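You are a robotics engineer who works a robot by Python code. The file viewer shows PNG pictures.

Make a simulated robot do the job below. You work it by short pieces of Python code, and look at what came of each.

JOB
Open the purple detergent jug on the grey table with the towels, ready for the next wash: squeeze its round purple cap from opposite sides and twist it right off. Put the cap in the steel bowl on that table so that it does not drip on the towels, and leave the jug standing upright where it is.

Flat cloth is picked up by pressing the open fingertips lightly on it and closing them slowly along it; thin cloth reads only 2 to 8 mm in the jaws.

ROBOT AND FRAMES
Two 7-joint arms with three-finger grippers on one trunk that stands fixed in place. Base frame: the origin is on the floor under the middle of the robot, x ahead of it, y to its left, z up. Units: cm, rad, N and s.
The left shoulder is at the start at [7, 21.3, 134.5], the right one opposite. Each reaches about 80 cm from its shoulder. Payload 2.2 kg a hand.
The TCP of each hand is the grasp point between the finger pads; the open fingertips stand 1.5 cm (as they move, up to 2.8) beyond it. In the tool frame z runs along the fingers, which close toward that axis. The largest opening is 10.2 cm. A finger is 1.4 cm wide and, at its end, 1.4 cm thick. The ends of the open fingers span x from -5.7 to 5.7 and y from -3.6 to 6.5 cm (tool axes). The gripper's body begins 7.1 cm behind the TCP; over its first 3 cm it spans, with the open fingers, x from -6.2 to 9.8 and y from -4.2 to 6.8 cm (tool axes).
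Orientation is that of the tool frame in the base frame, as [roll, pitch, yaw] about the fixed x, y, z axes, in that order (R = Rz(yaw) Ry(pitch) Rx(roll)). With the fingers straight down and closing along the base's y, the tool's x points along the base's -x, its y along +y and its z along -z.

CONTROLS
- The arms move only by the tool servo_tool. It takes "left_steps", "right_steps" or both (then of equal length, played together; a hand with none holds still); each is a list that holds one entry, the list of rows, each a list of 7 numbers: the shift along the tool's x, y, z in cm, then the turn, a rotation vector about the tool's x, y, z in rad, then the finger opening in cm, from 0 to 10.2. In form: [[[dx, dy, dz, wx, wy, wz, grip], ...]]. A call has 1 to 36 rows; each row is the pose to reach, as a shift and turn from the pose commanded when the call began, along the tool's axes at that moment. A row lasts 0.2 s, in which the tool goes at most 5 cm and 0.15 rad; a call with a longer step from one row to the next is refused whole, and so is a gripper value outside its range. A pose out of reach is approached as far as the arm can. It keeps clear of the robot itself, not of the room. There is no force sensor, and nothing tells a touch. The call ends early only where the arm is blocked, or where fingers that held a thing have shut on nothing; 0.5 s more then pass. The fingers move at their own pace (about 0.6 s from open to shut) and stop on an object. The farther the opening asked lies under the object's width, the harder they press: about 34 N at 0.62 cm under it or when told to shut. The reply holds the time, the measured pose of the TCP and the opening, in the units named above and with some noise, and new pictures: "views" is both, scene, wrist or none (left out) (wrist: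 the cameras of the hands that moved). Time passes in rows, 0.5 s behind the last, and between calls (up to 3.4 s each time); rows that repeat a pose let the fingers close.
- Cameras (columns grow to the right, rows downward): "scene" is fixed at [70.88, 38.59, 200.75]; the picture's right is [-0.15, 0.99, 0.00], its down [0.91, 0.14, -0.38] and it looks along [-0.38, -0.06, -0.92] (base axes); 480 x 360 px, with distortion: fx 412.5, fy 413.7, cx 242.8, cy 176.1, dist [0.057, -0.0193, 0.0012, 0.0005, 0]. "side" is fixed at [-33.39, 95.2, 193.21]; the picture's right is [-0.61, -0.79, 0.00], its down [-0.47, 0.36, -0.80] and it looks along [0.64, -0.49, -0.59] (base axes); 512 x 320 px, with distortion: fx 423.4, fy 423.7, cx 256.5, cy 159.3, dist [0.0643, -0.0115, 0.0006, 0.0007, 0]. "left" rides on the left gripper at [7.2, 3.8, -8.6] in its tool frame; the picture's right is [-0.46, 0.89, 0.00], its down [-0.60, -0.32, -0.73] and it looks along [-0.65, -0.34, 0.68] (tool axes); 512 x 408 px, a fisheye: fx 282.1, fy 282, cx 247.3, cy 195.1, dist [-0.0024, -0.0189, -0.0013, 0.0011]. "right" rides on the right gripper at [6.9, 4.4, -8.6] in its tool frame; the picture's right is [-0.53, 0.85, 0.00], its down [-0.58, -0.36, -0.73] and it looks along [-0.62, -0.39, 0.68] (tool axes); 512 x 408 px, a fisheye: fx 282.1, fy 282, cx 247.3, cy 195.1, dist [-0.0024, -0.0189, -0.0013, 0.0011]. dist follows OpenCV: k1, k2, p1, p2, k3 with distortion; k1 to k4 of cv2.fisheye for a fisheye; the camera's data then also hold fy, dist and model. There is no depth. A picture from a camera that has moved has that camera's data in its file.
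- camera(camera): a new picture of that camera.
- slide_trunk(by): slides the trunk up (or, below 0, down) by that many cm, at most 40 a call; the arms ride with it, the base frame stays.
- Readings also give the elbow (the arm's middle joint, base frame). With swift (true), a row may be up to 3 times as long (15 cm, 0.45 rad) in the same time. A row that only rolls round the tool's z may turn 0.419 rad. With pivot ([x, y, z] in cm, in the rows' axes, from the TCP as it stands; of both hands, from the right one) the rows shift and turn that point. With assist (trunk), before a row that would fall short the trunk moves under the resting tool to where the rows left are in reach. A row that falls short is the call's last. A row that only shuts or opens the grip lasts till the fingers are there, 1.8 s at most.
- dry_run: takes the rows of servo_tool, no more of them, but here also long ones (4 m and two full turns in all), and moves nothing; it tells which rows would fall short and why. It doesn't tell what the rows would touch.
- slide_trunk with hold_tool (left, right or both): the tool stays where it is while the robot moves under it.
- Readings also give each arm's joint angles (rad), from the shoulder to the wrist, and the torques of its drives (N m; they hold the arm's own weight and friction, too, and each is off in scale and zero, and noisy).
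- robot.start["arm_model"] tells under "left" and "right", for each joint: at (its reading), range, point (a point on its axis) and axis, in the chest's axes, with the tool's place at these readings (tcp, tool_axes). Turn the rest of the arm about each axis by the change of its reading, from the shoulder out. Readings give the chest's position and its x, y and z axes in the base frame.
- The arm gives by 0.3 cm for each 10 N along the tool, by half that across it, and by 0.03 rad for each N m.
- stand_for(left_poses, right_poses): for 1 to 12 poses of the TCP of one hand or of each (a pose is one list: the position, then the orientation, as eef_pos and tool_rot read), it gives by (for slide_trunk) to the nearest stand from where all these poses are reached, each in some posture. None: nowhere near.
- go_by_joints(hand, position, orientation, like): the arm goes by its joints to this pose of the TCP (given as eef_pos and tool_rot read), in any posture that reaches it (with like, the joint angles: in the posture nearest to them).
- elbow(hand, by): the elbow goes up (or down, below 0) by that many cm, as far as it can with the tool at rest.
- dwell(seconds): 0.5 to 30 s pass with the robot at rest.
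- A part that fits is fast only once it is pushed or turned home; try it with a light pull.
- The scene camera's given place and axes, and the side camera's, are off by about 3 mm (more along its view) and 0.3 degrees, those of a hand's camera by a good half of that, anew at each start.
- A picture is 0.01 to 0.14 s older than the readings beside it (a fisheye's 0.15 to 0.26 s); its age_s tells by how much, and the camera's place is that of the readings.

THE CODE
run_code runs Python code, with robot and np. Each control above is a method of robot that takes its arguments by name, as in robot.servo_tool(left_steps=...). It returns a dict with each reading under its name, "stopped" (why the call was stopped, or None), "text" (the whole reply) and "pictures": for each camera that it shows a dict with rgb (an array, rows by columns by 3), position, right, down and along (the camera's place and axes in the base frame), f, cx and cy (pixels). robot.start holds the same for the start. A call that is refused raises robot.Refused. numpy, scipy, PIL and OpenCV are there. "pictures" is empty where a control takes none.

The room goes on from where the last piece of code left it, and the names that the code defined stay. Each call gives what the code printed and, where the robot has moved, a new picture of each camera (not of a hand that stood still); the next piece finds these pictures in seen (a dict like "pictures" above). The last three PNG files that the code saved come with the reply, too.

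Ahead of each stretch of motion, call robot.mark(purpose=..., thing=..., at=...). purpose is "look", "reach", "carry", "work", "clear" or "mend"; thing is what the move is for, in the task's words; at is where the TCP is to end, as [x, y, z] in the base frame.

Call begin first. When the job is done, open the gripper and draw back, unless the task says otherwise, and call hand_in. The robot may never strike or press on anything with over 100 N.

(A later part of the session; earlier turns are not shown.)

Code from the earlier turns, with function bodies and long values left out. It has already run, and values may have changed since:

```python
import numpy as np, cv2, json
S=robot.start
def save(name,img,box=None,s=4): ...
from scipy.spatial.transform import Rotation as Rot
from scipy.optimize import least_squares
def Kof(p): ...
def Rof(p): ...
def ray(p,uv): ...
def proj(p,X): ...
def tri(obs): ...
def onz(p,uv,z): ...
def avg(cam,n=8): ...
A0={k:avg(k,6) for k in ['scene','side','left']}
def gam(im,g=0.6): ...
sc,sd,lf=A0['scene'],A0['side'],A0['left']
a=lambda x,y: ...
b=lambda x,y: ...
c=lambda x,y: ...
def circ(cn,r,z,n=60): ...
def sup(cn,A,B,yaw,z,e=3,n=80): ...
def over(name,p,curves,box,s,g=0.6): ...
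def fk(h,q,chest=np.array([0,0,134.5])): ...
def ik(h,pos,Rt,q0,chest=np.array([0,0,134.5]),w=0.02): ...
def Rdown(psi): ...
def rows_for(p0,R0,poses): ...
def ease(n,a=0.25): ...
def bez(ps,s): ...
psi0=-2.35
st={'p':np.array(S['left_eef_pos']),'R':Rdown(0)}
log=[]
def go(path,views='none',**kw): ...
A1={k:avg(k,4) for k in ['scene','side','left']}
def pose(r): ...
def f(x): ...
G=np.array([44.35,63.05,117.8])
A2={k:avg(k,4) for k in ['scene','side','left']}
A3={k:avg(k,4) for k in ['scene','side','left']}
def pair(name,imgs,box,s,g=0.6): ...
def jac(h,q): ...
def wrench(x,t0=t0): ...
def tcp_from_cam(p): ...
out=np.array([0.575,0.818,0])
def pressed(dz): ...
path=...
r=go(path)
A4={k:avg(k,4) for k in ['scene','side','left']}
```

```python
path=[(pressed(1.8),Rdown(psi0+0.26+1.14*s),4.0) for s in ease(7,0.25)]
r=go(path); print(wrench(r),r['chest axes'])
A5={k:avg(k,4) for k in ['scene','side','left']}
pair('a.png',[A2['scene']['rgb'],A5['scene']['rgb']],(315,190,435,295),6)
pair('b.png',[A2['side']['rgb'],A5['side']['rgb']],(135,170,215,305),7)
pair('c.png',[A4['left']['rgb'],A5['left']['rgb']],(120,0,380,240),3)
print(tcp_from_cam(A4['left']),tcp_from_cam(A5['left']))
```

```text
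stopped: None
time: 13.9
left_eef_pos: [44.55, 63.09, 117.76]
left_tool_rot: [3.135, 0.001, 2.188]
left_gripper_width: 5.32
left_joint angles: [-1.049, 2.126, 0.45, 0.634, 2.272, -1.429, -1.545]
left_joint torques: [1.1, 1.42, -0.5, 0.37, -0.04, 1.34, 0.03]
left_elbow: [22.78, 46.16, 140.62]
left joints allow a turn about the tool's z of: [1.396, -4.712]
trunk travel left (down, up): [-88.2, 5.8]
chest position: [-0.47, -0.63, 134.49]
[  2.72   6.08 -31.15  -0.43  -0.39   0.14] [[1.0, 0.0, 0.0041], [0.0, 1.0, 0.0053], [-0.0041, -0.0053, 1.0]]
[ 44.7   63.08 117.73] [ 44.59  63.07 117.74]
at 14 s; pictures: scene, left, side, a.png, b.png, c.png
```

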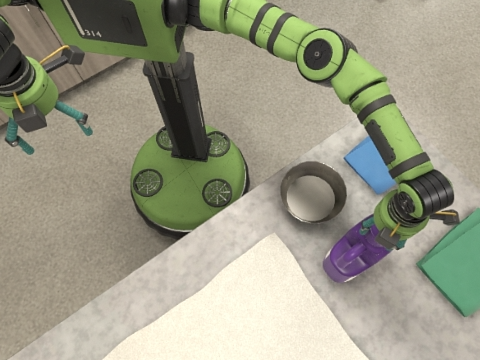

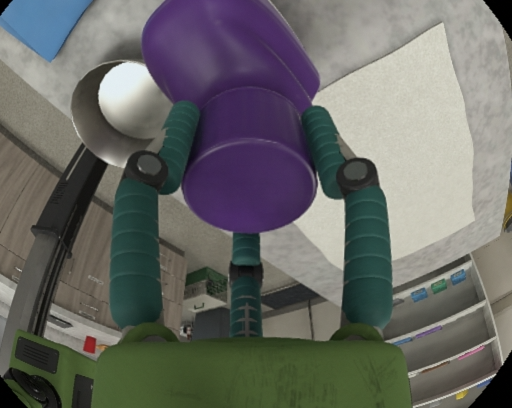

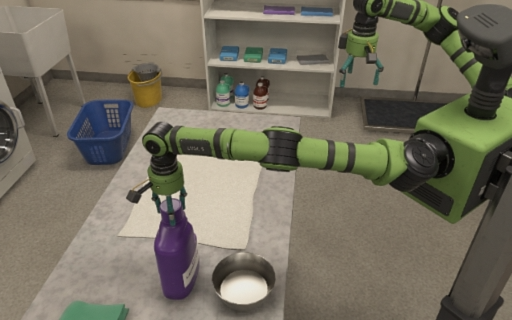

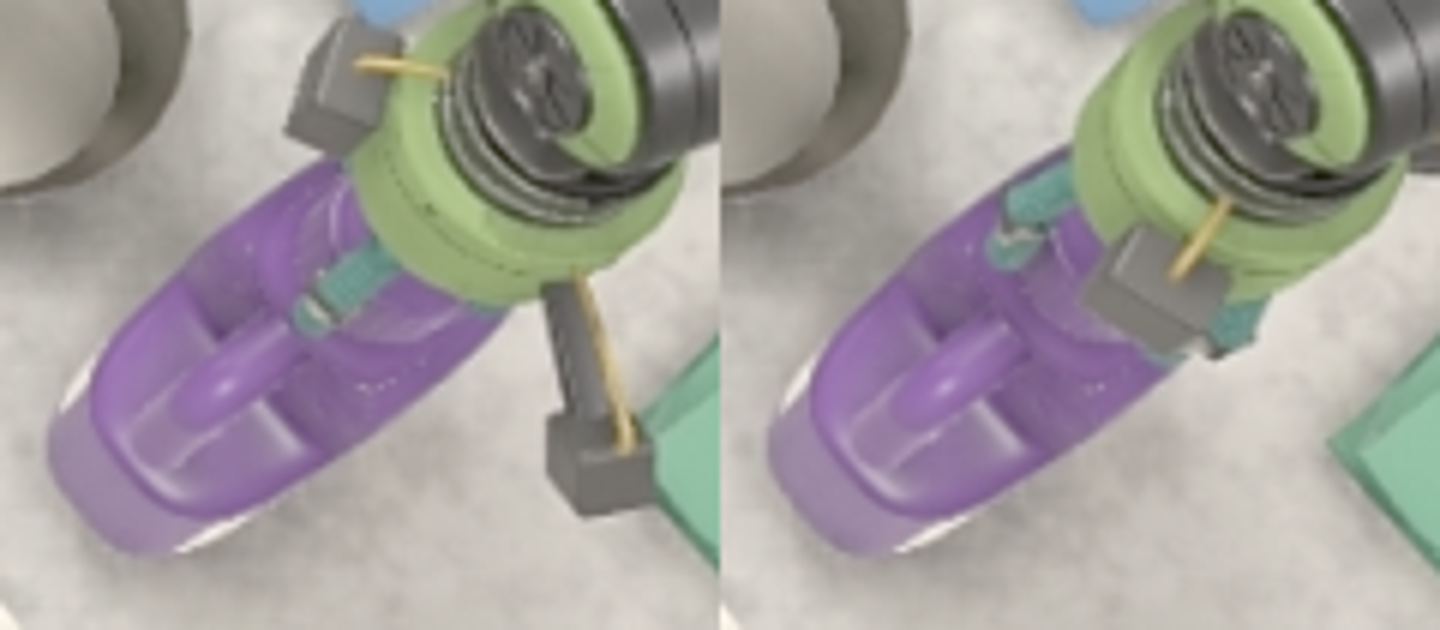

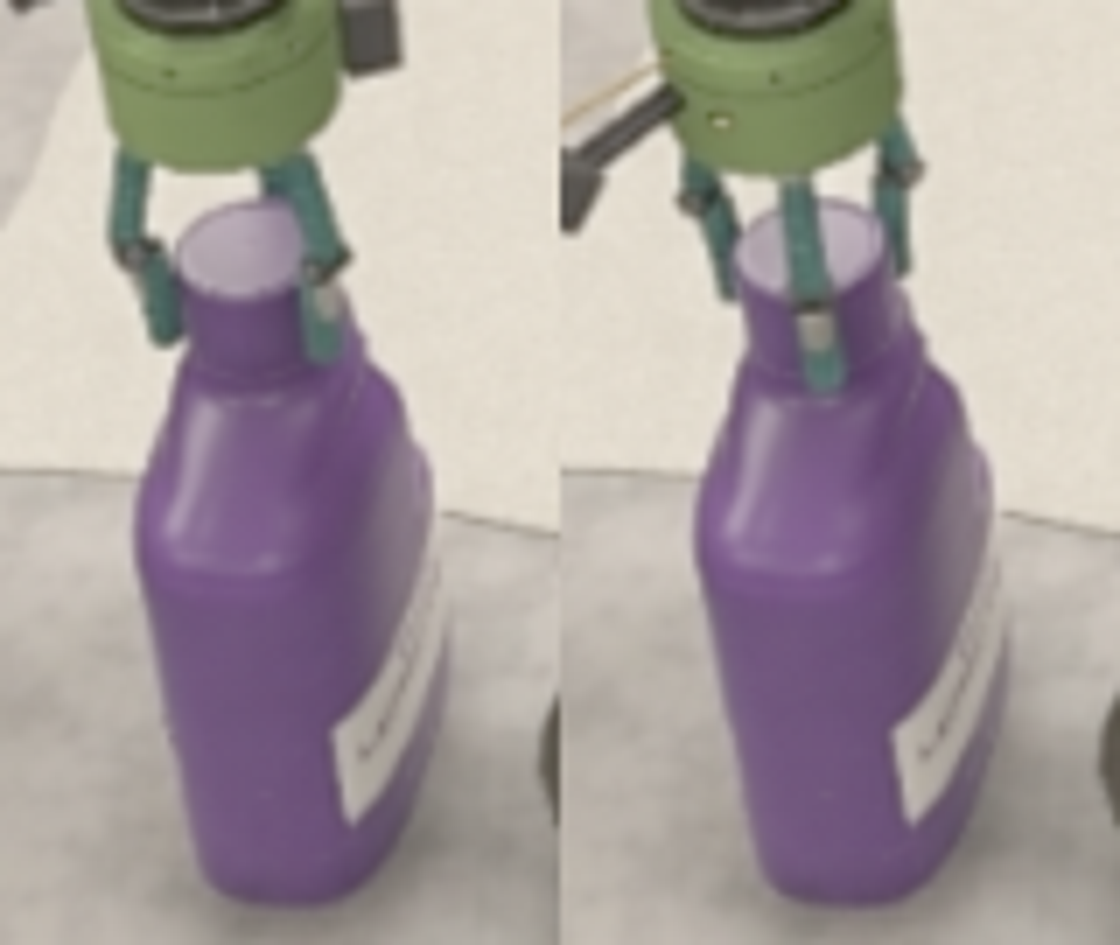

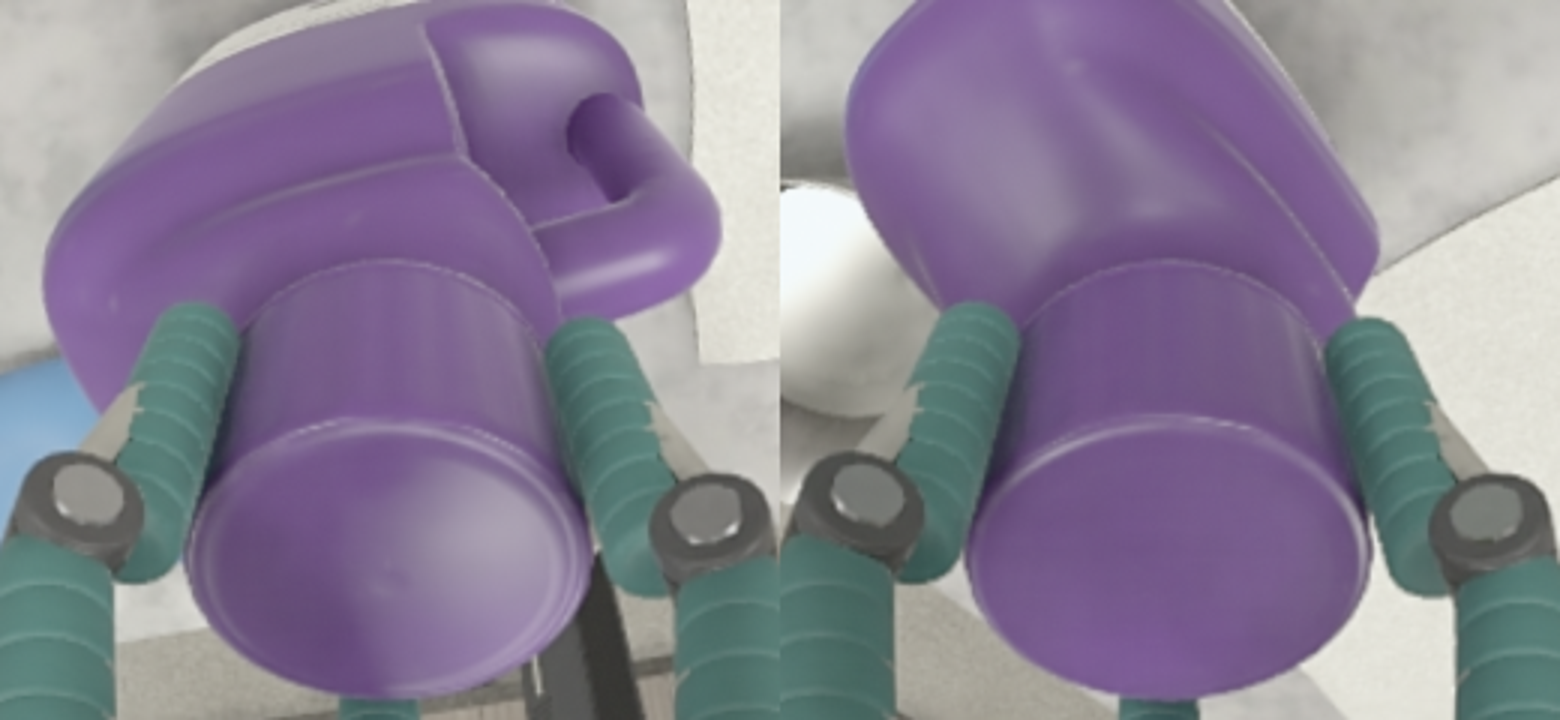

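```python
path=[]
for s in ease(19,0.2):
    dp=1.4+(5.72-1.4)*s
    dz=1.8*max(0,1-(dp-1.4)/1.3)
    rise=0.22*max(0,(dp-2.7)/(5.72-2.7))
    path.append((pressed(dz)+[0,0,rise-0.05],Rdown(psi0+dp),4.0,dp))
def go_roll(path,dp0):
    R0=st['R'];p0=st['p']
    rows=[list(map(float,np.r_[R0.T@(p-p0),0,0,-(dp-dp0),g])) for p,R,g,dp in path]
    d=robot.dry_run(left_steps=[rows])['text']; print(d)
    if 'every row' not in d: return None
    r=robot.servo_tool(left_steps=[rows])
    st['p']=np.array(path[-1][0],float); st['R']=path[-1][1]; log.append(r)
    print('stopped:',r['stopped']); print('\n'.join(l for l in r['text'].split('\n') if not l.startswith('right')))
    print(wrench(r))
    return r
robot.mark(purpose='work',thing='purple cap of the detergent jug',at=list(path[-1][0]))
r=go_roll(path,1.4)
A6={k:avg(k,4) for k in ['scene','side','left']}
pair('a.png',[A2['scene']['rgb'],A6['scene']['rgb']],(315,190,435,295),6)
pair('b.png',[A2['side']['rgb'],A6['side']['rgb']],(135,170,215,305),7)
pair('c.png',[A2['left']['rgb'],A6['left']['rgb']],(120,0,380,240),3)
print(tcp_from_cam(A6['left']))
```

```text
every row is in reach
Traceback (most recent call last):
  File "code14", line 18, in <module>
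    r=go_roll(path,1.4)
  File "code14", line 12, in go_roll
    r=robot.servo_tool(left_steps=[rows])
Refused: row 3 steps farther than a row can; nothing moved
at 14 s; pictures: scene, side
```

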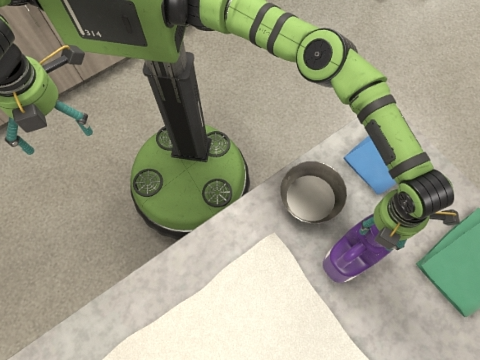

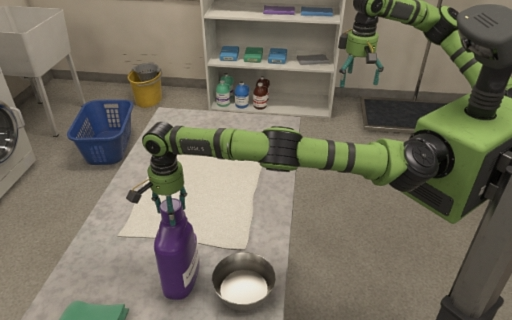

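```python
def mk(with_rise):
    path=[];dp=1.4
    for d,dz in zip([.07,.13,.148,.148,.148,.148],[1.65,1.3,0.9,0.5,0.15,0]):
        dp+=d; path.append((pressed(dz),Rdown(psi0+dp),4.0,dp))
    d0=dp; steps=np.array([.21,.27]+[.31]*8+[.27,.2,.1]); steps*=(5.72-d0)/steps.sum()
    for d in steps:
        dp+=d; path.append((G+[0,0,with_rise*0.2*(dp-d0)/(5.72-d0)],Rdown(psi0+dp),4.0,dp))
    return path
try: r=go_roll(mk(1),1.4)
except robot.Refused as e:
    print(e); r=go_roll(mk(0),1.4)
A6={k:avg(k,4) for k in ['scene','side','left']}
pair('a.png',[A2['scene']['rgb'],A6['scene']['rgb']],(315,190,435,295),6)
pair('b.png',[A2['side']['rgb'],A6['side']['rgb']],(135,170,215,305),7)
pair('c.png',[A2['left']['rgb'],A6['left']['rgb']],(120,0,380,240),3)
print(tcp_from_cam(A6['left']),st['p'])
```

```text
every row is in reach
stopped: None
time: 18.2
left_eef_pos: [44.46, 63.09, 118.1]
left_tool_rot: [3.139, -0.005, 0.237]
left_gripper_width: 5.3
left_joint angles: [-0.904, 2.203, 0.075, 0.728, 2.538, -1.342, 2.749]
left_joint torques: [12.6, 8.21, 1.43, -4.92, -0.4, -0.15, 0.01]
left_elbow: [22.45, 45.73, 143.33]
left joints allow a turn about the tool's z of: [5.76, -0.349]
trunk travel left (down, up): [-88.2, 5.8]
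chest position: [0.11, -0.02, 134.56]
chest axes: [[1.0, 0.0, -0.0006], [0.0, 1.0, 0.0004], [0.0006, -0.0004, 1.0]]
[-3.32  3.51  2.75 -0.33 -0.15  0.12]
[ 44.51  63.   118.05] [ 44.35  63.05 118.  ]
at 18 s; pictures: scene, right, left, side, a.png, b.png, c.png
```

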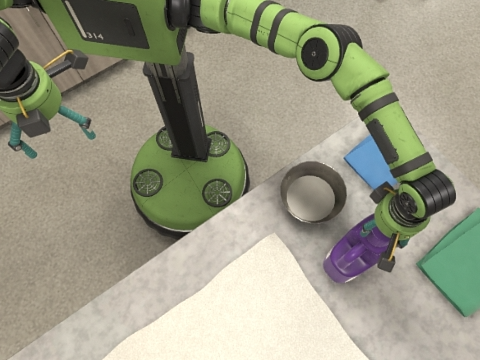

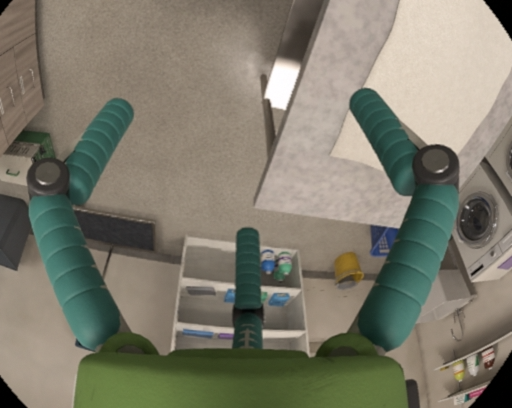

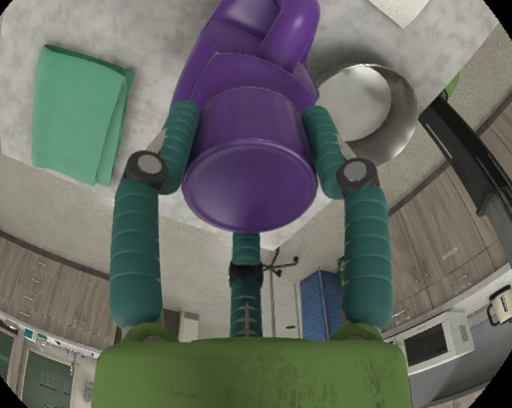

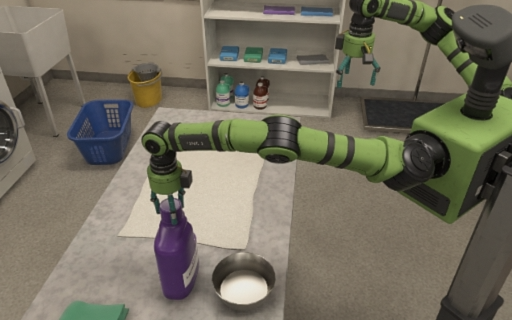

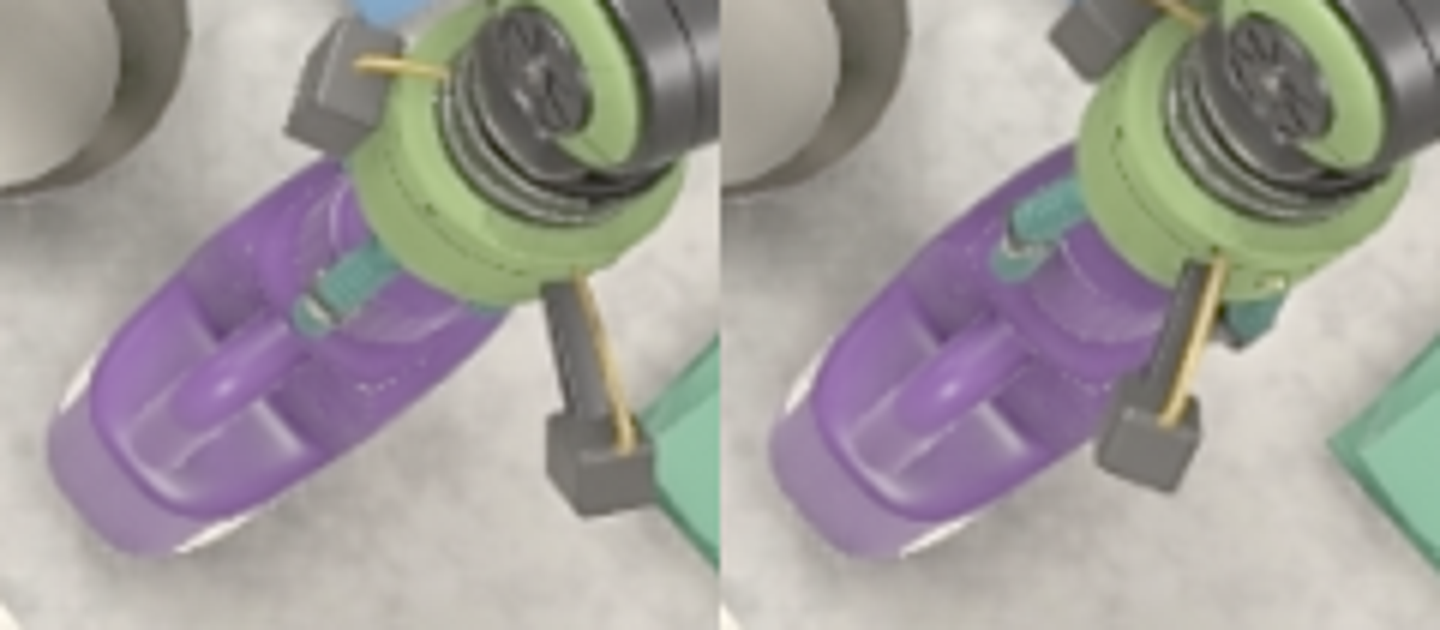

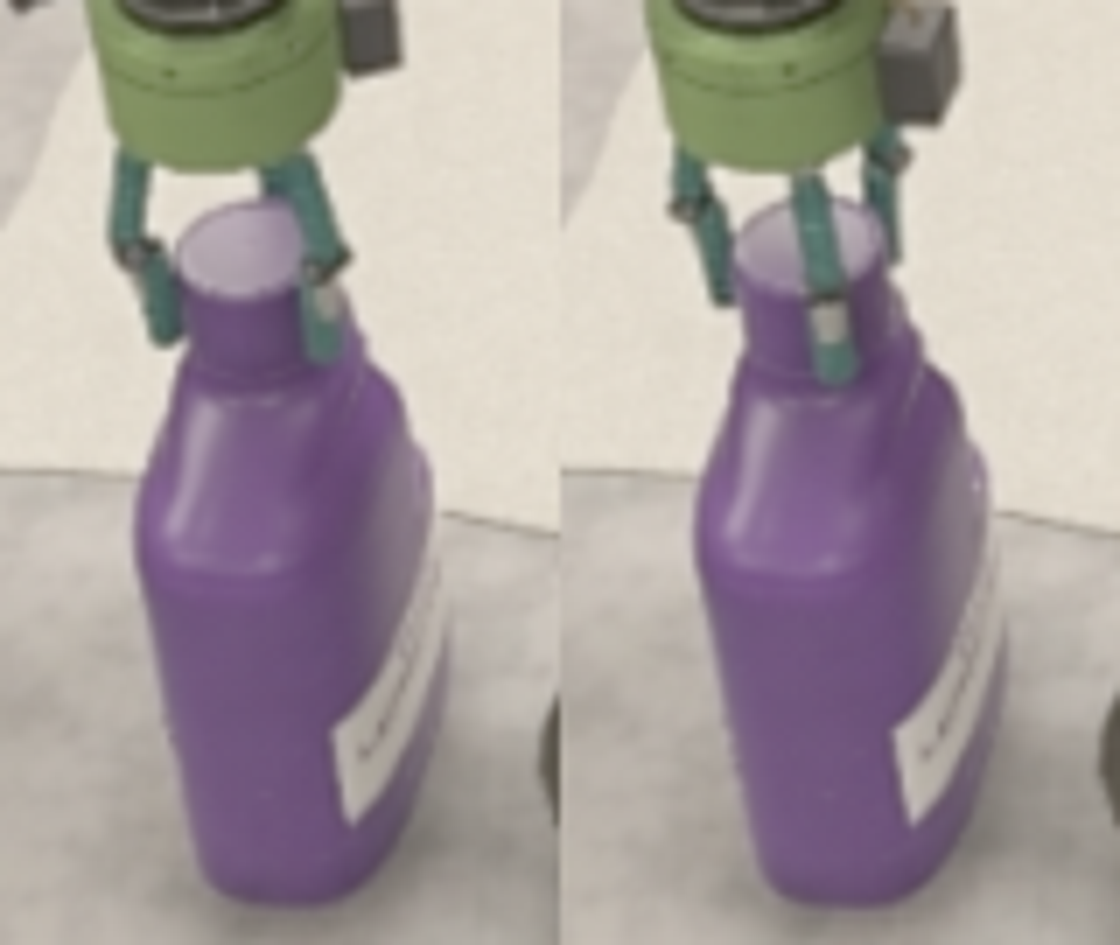

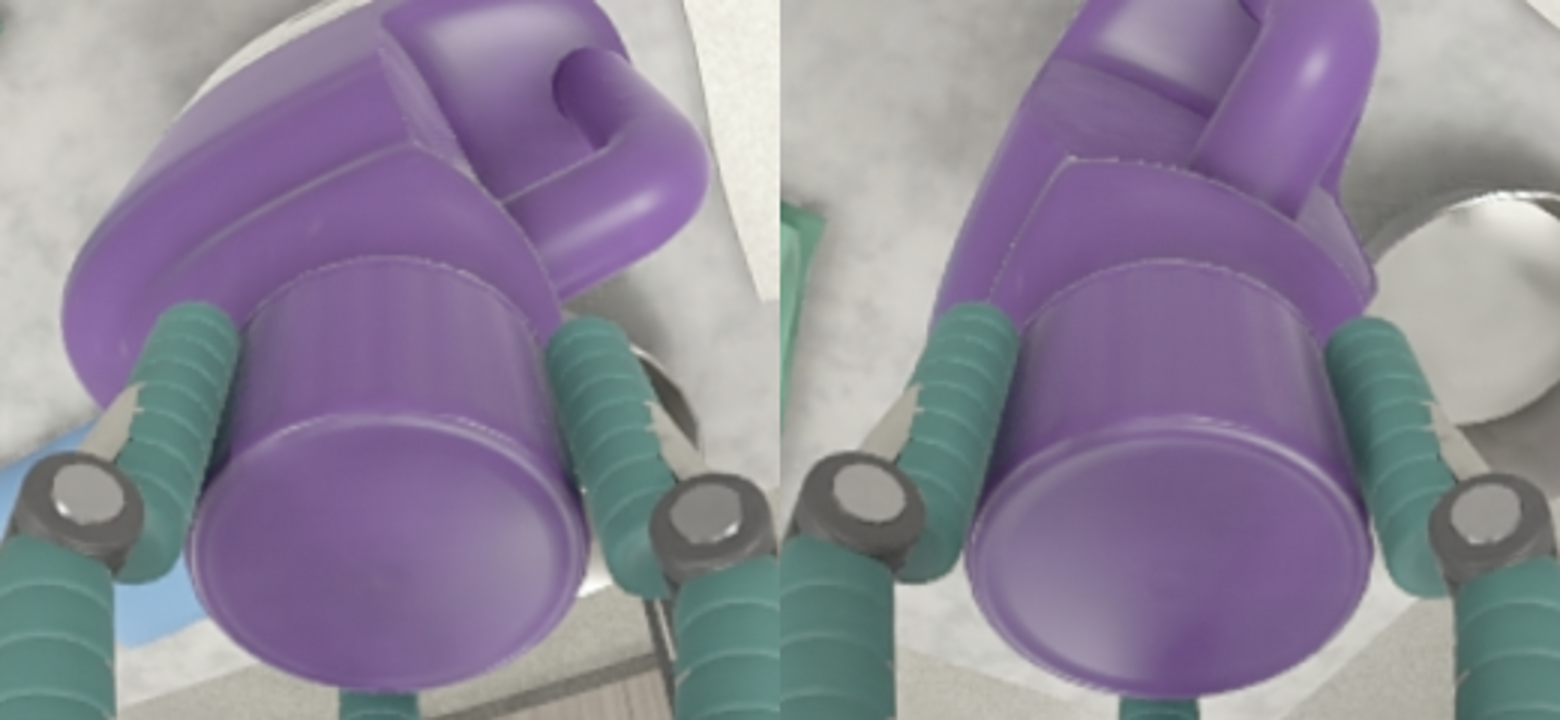

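```python
pp=st['p'].copy()
robot.mark(purpose='work',thing='purple cap of the detergent jug',at=list(pp+[0,0,0.4]))
r=go([(pp+[0,0,0.2],st['R'],4.0),(pp+[0,0,0.4],st['R'],4.0)]); print(wrench(r),r['chest axes'])
A7={k:avg(k,4) for k in ['scene','side','left']}
pair('b.png',[A6['side']['rgb'],A7['side']['rgb']],(135,170,215,305),7)
pair('c.png',[A6['left']['rgb'],A7['left']['rgb']],(120,0,380,240),3)
print(tcp_from_cam(A7['left']),st['p'])
```

```text
stopped: None
time: 18.9
left_eef_pos: [44.54, 63.04, 118.42]
left_tool_rot: [3.14, -0.003, 0.236]
left_gripper_width: 5.3
left_joint angles: [-0.901, 2.206, 0.075, 0.723, 2.536, -1.353, 2.749]
left_joint torques: [12.54, 9.05, 2.55, -5.37, -0.03, -0.19, -0.1]
left_elbow: [23.12, 45.61, 143.27]
left joints allow a turn about the tool's z of: [5.76, -0.349]
trunk travel left (down, up): [-88.2, 5.8]
chest position: [0.04, 0.08, 134.47]
[-1.81  3.    4.2  -0.56 -0.06  0.01] [[1.0, 0.0, -0.0001], [0.0, 1.0, 0.0], [0.0001, 0.0, 1.0]]
[ 44.54  63.13 118.41] [ 44.35  63.05 118.4 ]
at 19 s; pictures: scene, left, side, b.png, c.png
```

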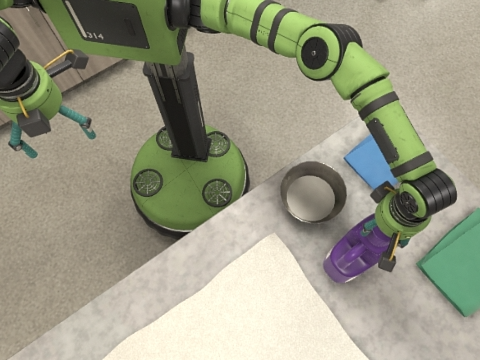

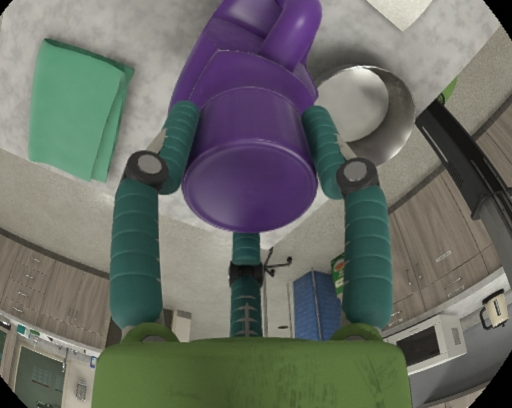

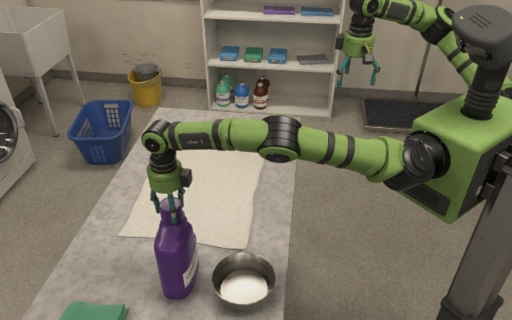

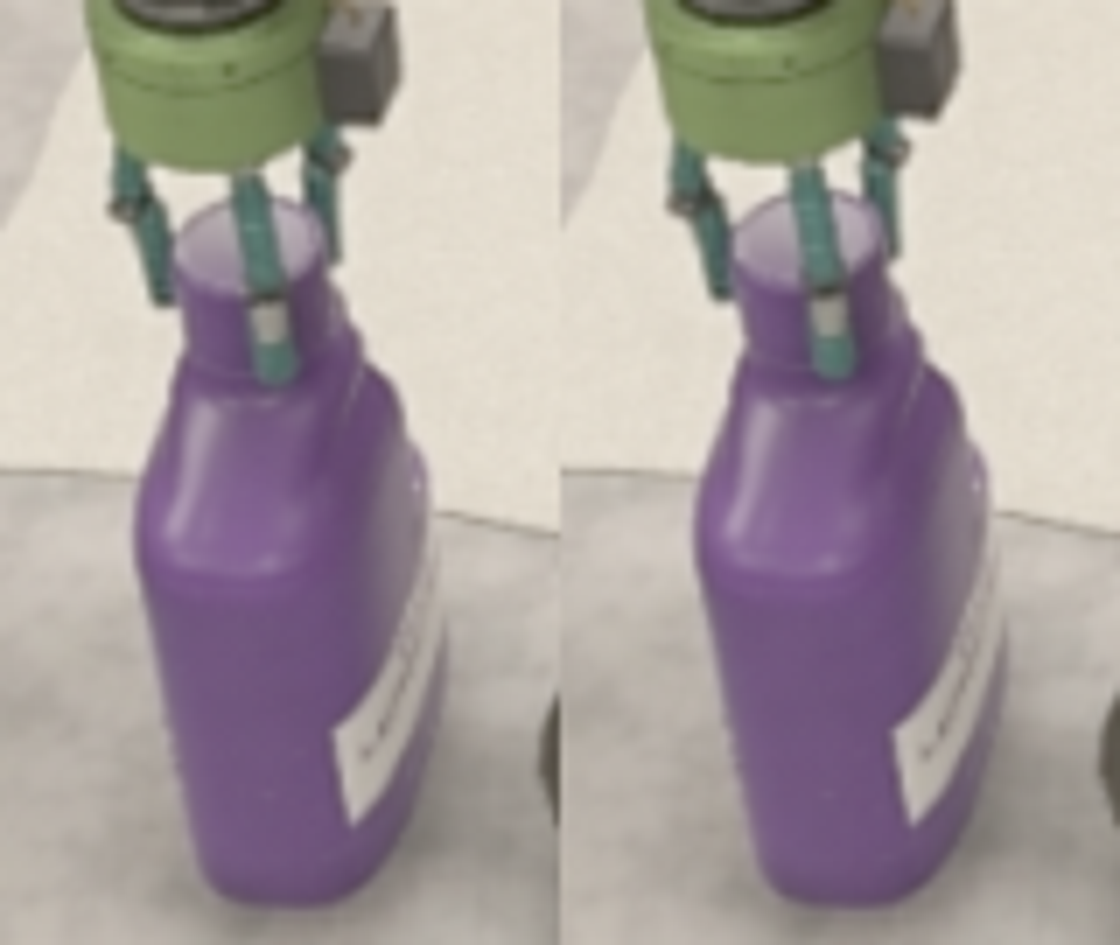

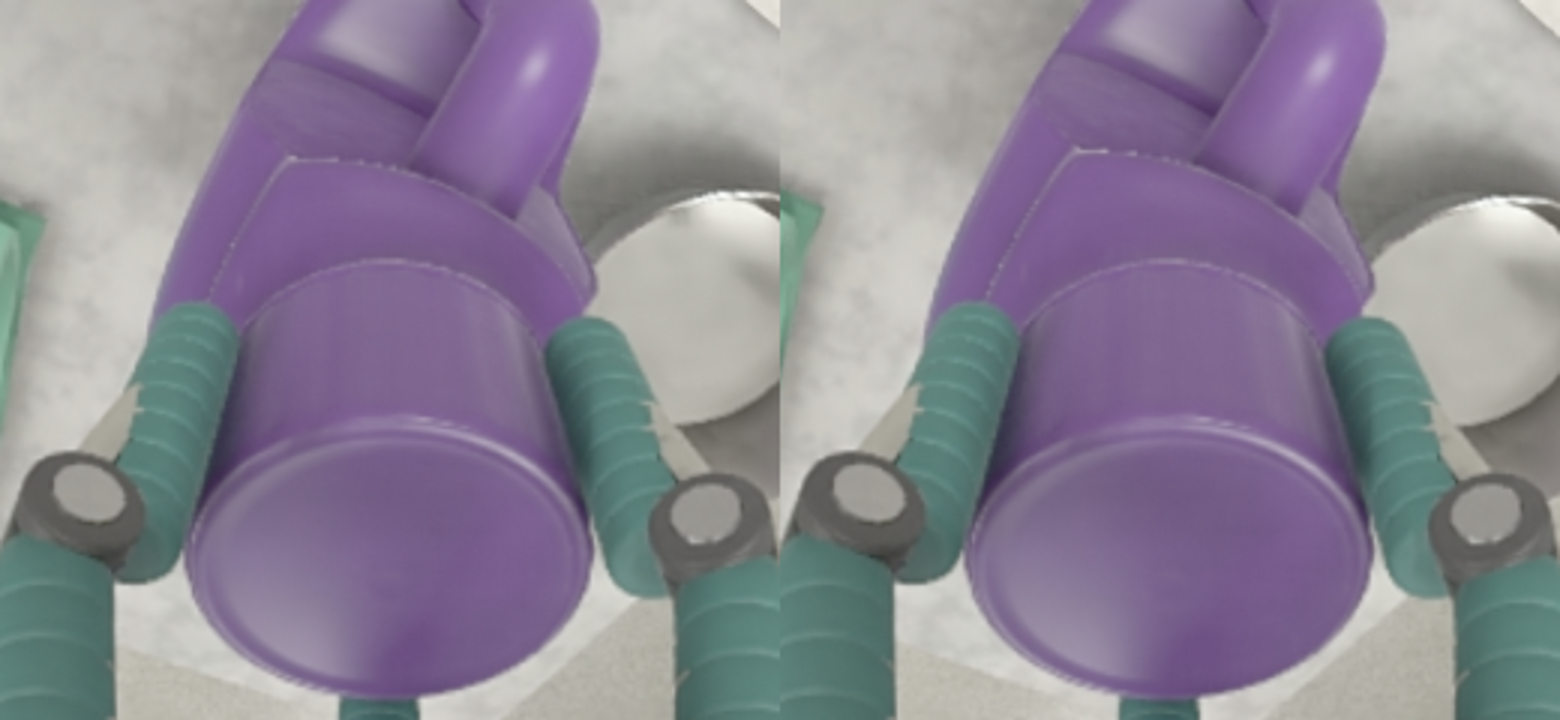

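```python
a0=lambda x,y:(260+x/6-.5,140+y/6-.5)
b0=lambda x,y:(130+x/6-.5,180+y/6-.5)
def fitc(obs,x0):
    def f(x):
        o=[]
        for p,uv in obs:
            X=onz(p,uv,x[2]); o+=list(np.linalg.norm(X[:,:2]-x[:2],axis=1)-x[3])
        return o
    s=least_squares(f,x0); return s.x.round(2),np.abs(s.fun).max().round(2)
print('rim',fitc([(sc,[a0(*q) for q in [(122,305),(310,126),(521,320),(330,503),(190,166),(465,195),(470,440)]]),(sd,[b0(*q) for q in [(492,590),(680,430),(873,590),(690,746),(545,487),(815,478)]])],[29.6,51.5,95,8.5]))
print('floor',fitc([(sc,[a0(*q) for q in [(161,345),(298,212),(450,350),(315,486),(205,247),(405,255),(410,450)]]),(sd,[b0(*q) for q in [(541,660),(685,538),(826,655),(585,578),(785,574)]])],[29.6,51.5,90.5,6.5]))
B=np.array([29.63,51.5])
cur=[circ(B,8.85,95.4),circ(B,6.7,90.5)]
over('a.png',A7['left'],cur,(295,45,435,185),7,0.9)
over('b.png',A5['left'],cur,(55,45,195,185),7,0.9)
over('c.png',A7['side'],cur,(200,240,290,320),10,0.9)
# cap's lower edge in the hand
l7=A7['left']; T=tcp_from_cam(l7)
for z in [-3.5,-3.25,-3.0]: 
    X=onz(l7,(120+(1170-780)/3-.5,258/3-.5),T[2]+z); print(z,np.linalg.norm(X[:2]-T[:2]))
for z in [0.5,0.7,0.9]:
    X=onz(l7,[(120+(1170-780)/3-.5,417/3-.5),(120+(1165-780)/3-.5,697/3-.5),(120+(965-780)/3-.5,555/3-.5),(120+(1372-780)/3-.5,555/3-.5)],T[2]+z); print(z,np.linalg.norm(X[:,:2]-T[:2],axis=1))
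```

```text
rim (array([29.62, 51.39, 95.84,  8.89]), np.float64(0.27))
floor (array([29.54, 51.52, 90.54,  6.78]), np.float64(0.15))
-3.5 2.5649933548579766
-3.25 2.6796470756136332
-3.0 2.7943229987663436
0.5 [2.35200264 3.21474637 2.6957425  2.9091071 ]
0.7 [2.49426476 2.93509163 2.64196309 2.85099332]
0.9 [2.63655324 2.65544583 2.603986   2.80752104]
at 19 s; pictures: a.png, b.png, c.png
```

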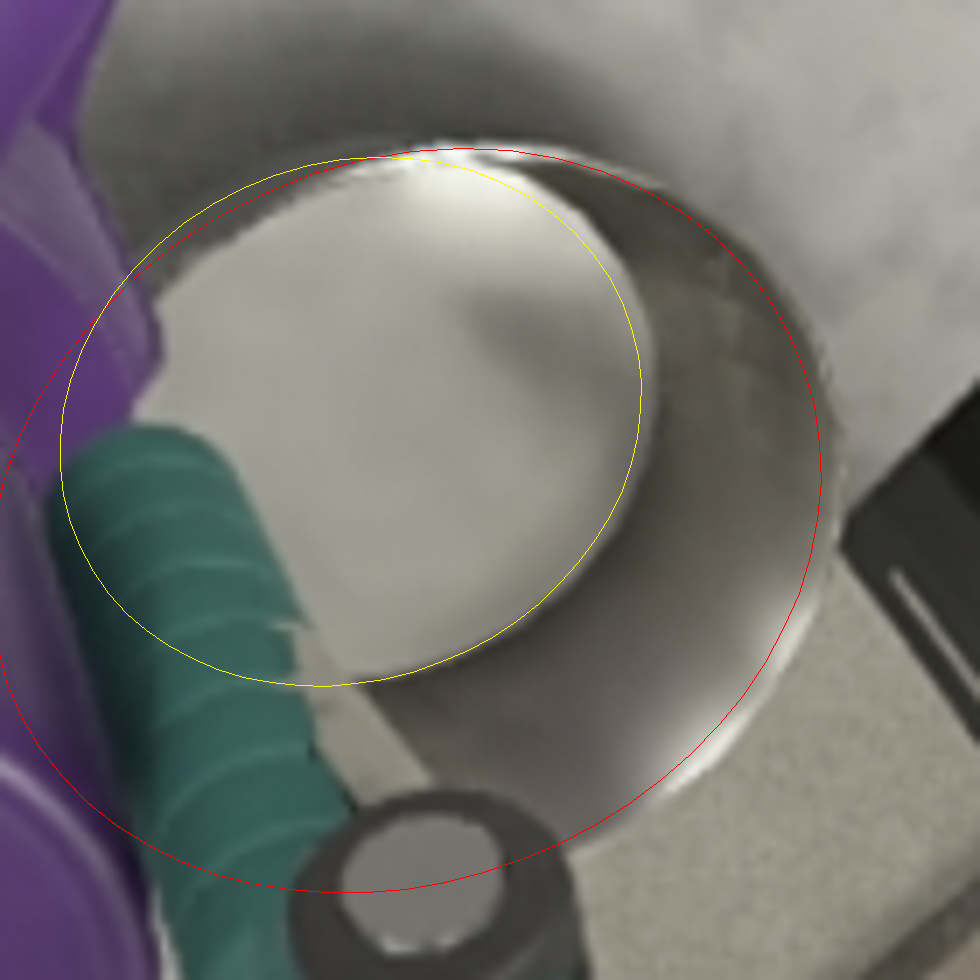

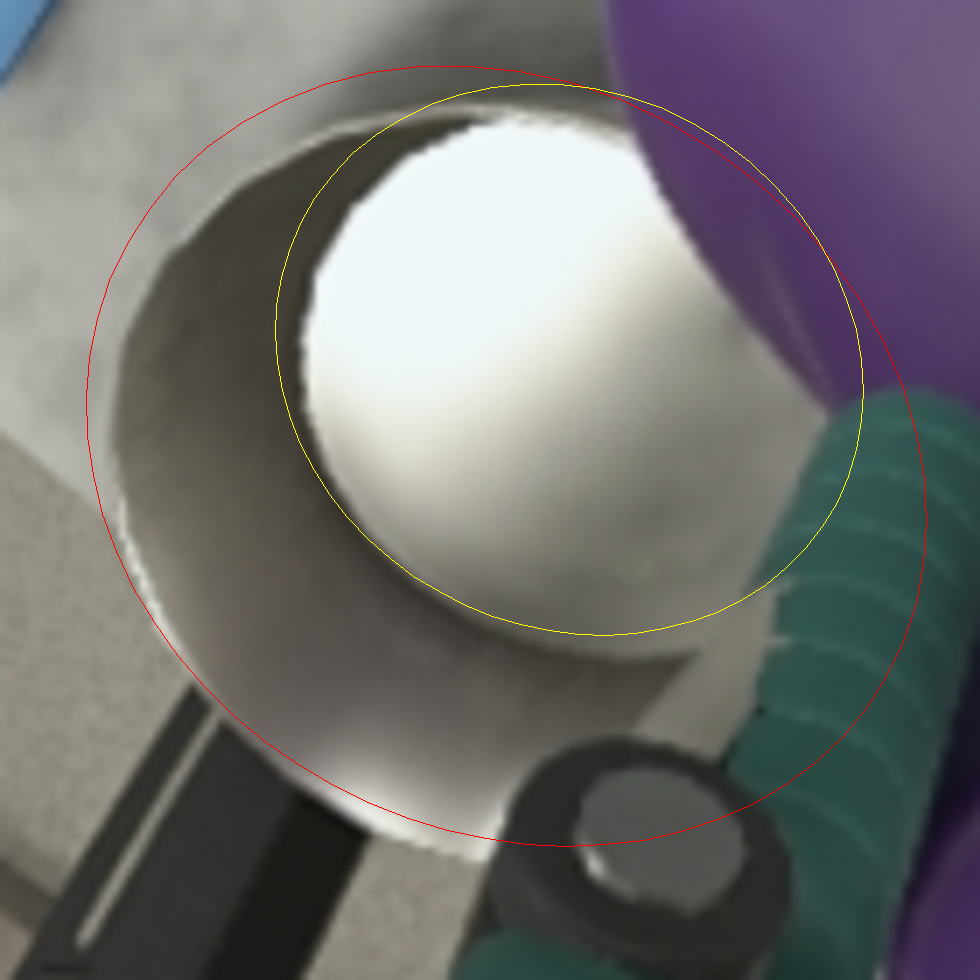

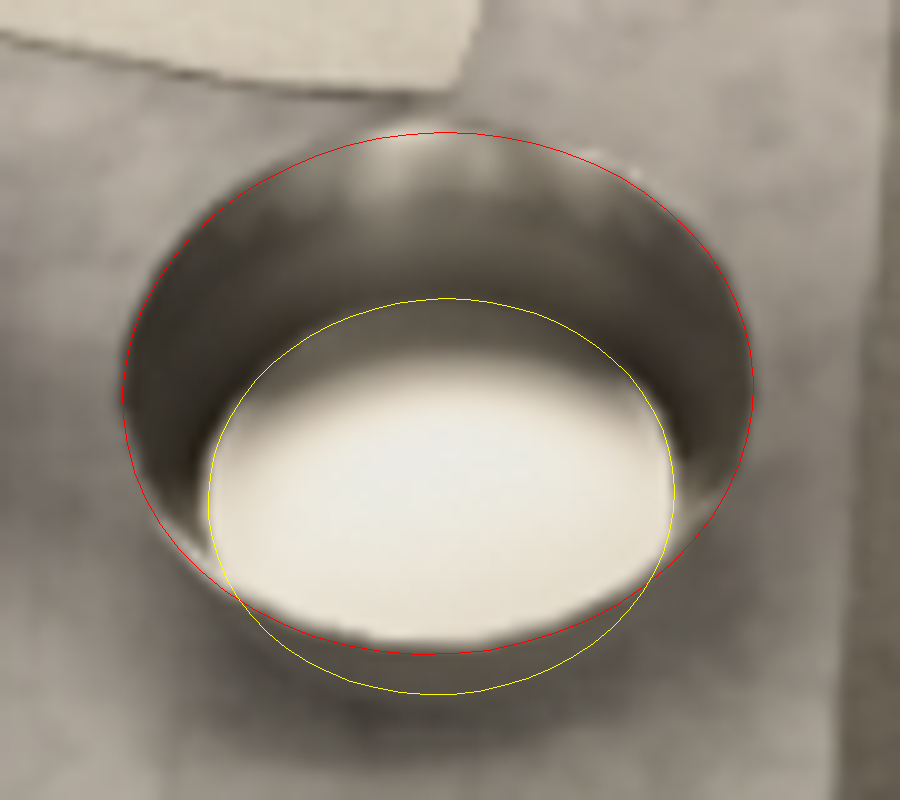

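```python
pA=st['p'].copy(); psA=psi0+5.72; psB=psA-1.0
E=np.array([29.45,51.25,93.6])
up=np.array([pA[0],pA[1],122.3])
pts=[pA+(up-pA)*s for s in np.linspace(0,1,40)]
pts+=[bez([up,up+[0,0,2.5],up+[-2.2,-1.8,2.5],up+[-4.5,-3.6,1.7]],s) for s in np.linspace(0,1,60)[1:]]
m=pts[-1]
pts+=[bez([m,m+np.array([-2.3,-1.8,-0.8])*2.6,[E[0],E[1],115],[E[0],E[1],103]],s) for s in np.linspace(0,1,200)[1:]]
pts+=[np.array([E[0],E[1],z]) for z in np.linspace(103,E[2],80)[1:]]
pts=np.array(pts); L=np.r_[0,np.cumsum(np.linalg.norm(np.diff(pts,axis=0),axis=1))]
v=np.minimum.reduce([np.full_like(L,17),np.sqrt(4+2*9*L),np.sqrt(1+2*10*(L[-1]-L))])
tt=np.r_[0,np.cumsum(np.diff(L)/v[1:])]; n=int(np.ceil(tt[-1]/0.2))
ls=np.interp(np.arange(1,n+1)/n*tt[-1],tt,L)
sm=lambda x:(lambda y:y*y*(3-2*y))(np.clip(x,0,1))
path=[(np.array([np.interp(l,L,pts[:,k]) for k in range(3)]),Rdown(psA+(psB-psA)*sm((l-1)/(L[-1]-8))),4.0) for l in ls]
print(n,np.array([p for p,_,_ in path]).round(1).tolist())
d=robot.dry_run(left_steps=[rows_for(st['p'],st['R'],path)])['text'];print(d)
q=np.array(r['left_joint angles'])
for p,R,g in path: q,e=ik('left',p,R,q)
print(q.round(2),fk('left',q)[2].round(1))
if 'every row' in d:
    robot.mark(purpose='carry',thing='purple cap, to the steel bowl',at=list(E))
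    r=go(path); print(r['chest axes'])
    A8={k:avg(k,4) for k in ['scene','side','left']}
    save('a.png',gam(A8['side']['rgb']),(130,180,300,320),6)
    over('b.png',A8['left'],[circ([29.6,51.3],6.78,90.5)],(0,0,512,408),2.5,0.9)
    print(tcp_from_cam(A8['left']))
```

```text
22 [[44.4, 63.0, 119.0], [44.4, 63.0, 120.0], [44.4, 63.0, 121.3], [44.3, 63.0, 122.9], [43.3, 62.2, 124.3], [41.5, 60.7, 124.4], [39.4, 59.1, 123.8], [37.2, 57.4, 122.7], [35.1, 55.7, 120.9], [33.2, 54.2, 118.6], [31.7, 53.1, 115.8], [30.7, 52.2, 112.8], [30.0, 51.7, 109.6], [29.6, 51.3, 106.4], [29.5, 51.3, 103.4], [29.4, 51.2, 100.9], [29.4, 51.2, 98.7], [29.4, 51.2, 96.9], [29.4, 51.2, 95.5], [29.4, 51.2, 94.5], [29.4, 51.2, 93.9], [29.4, 51.2, 93.6]]
every row is in reach
[-0.14  1.63 -0.63  1.72  1.51 -0.8   2.53] [[  7.   14.6 134.5]
 [  7.   21.3 134.5]
 [  7.1  30.4 135.1]
 [  9.3  51.5 134.4]
 [ 16.   53.4 128.1]
 [ 29.4  51.2 115. ]
 [ 29.4  51.3 109.5]]
stopped: None
time: 23.8
left_eef_pos: [29.58, 51.28, 93.65]
left_tool_rot: [3.14, 0.001, -0.764]
left_gripper_width: 5.3
left_joint angles: [-0.038, 1.627, -0.717, 1.717, 1.511, -0.817, 2.525]
left_joint torques: [6.45, 12.73, 5.8, 0.01, -0.03, -0.06, -0.03]
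left_elbow: [9.12, 51.58, 133.95]
left joints allow a turn about the tool's z of: [5.411, -0.349]
trunk travel left (down, up): [-88.2, 5.8]
chest position: [0.04, 0.08, 134.5]
[[1.0, 0.0, 0.0], [0.0, 1.0, 0.0], [0.0, 0.0, 1.0]]
[29.66 51.28 93.64]
at 24 s; pictures: scene, left, side, a.png, b.png
```

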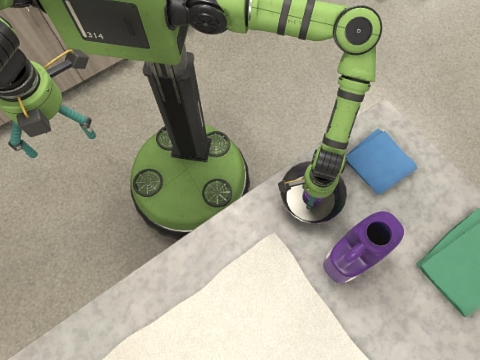

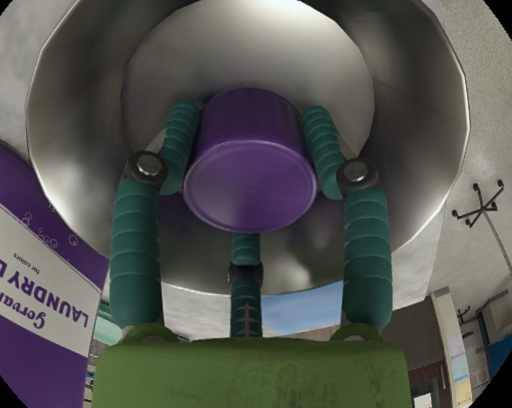

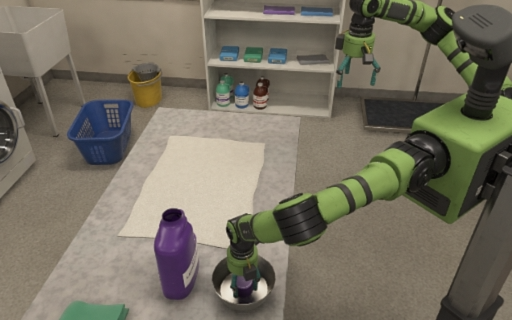

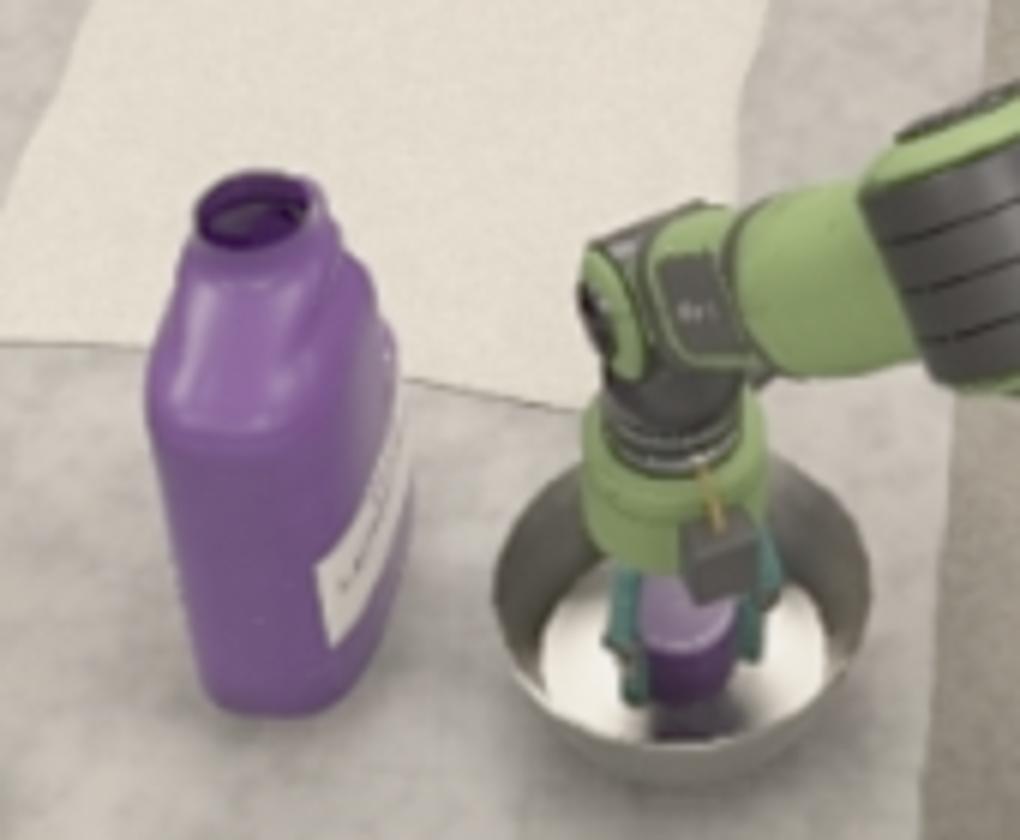

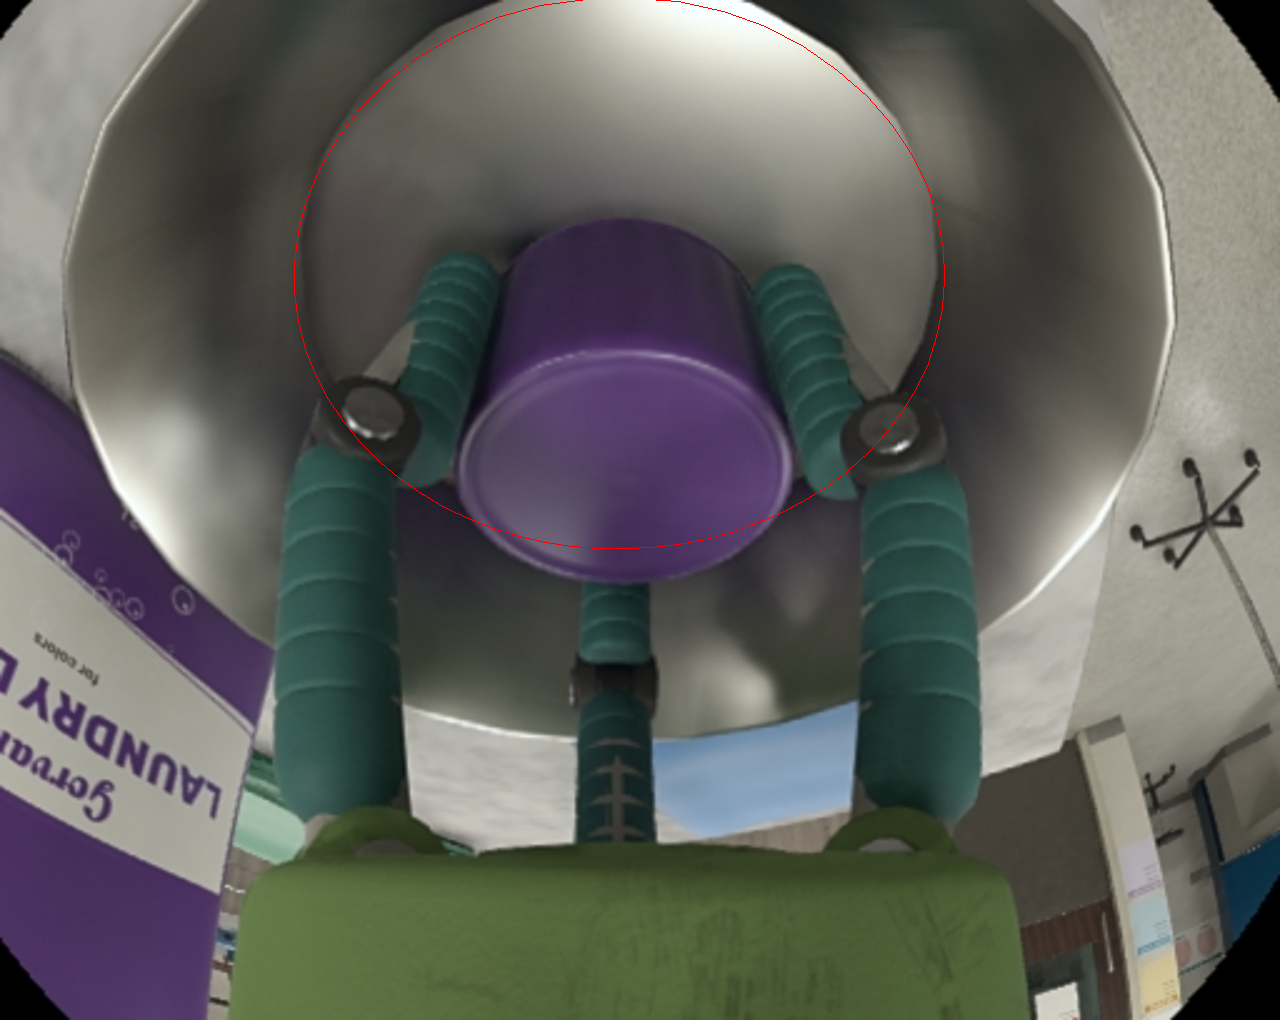

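```python
E2=E+[0,0,-0.45]; Rb=st['R']
robot.mark(purpose='carry',thing='purple cap, to the steel bowl',at=list(E2))
r=go([(E+[0,0,-0.27],Rb,4.0),(E2,Rb,4.0)]); print(r['chest axes'])
tilt=np.hypot(*r['chest axes'][2][:2]); dt=np.array(r['left_joint torques'])-np.array(log[-2]['left_joint torques']); print(tilt,dt)
if tilt>=0.00014:
    W=np.array([27.0,44.0,120.0])
    path=[(E2,Rb,7.8)]+[(bez([E2,E2+[0,0,12],E2+[0,0,19],W],s),Rb,7.8) for s in ease(12,0.35)]
    d=robot.dry_run(left_steps=[rows_for(st['p'],st['R'],path)])['text'];print(d)
    if 'every row' in d:
        robot.mark(purpose='clear',thing='purple cap in the steel bowl',at=list(W))
        r=go(path)
A9={k:avg(k,4) for k in ['scene','side','left']}
pair('a.png',[A0['scene']['rgb'],A9['scene']['rgb']],(250,110,480,320),3,0.8)
pair('b.png',[A0['side']['rgb'],A9['side']['rgb']],(130,180,300,320),4,0.8)
```

```text
stopped: None
time: 24.5
left_eef_pos: [29.55, 51.18, 93.52]
left_tool_rot: [3.14, 0.002, -0.764]
left_gripper_width: 5.3
left_joint angles: [-0.037, 1.614, -0.714, 1.707, 1.504, -0.826, 2.524]
left_joint torques: [5.25, 11.01, 4.76, -0.02, 0.03, 0.14, -0.06]
left_elbow: [9.47, 51.43, 133.85]
left joints allow a turn about the tool's z of: [5.411, -0.349]
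trunk travel left (down, up): [-88.2, 5.8]
chest position: [0.02, -0.05, 134.51]
[[1.0, 0.0, 0.0005], [0.0, 1.0, 0.0009], [-0.0005, -0.0009, 1.0]]
0.0010295630140987001 [-1.2  -1.72 -1.04 -0.03  0.06  0.2  -0.03]
every row is in reach
stopped: None
time: 27.8
left_eef_pos: [27.06, 43.91, 120.1]
left_tool_rot: [3.141, 0.002, -0.774]
left_gripper_width: 7.64
left_joint angles: [0.346, 2.361, -0.653, 2.218, 2.126, -1.038, 2.463]
left_joint torques: [3.84, 9.59, 5.06, -2.89, 0.14, -0.05, -0.02]
left_elbow: [2.17, 43.79, 153.94]
left joints allow a turn about the tool's z of: [5.585, -0.698]
trunk travel left (down, up): [-88.2, 5.8]
chest position: [-0.04, 0.01, 134.39]
at 28 s; pictures: scene, left, side, a.png, b.png
```

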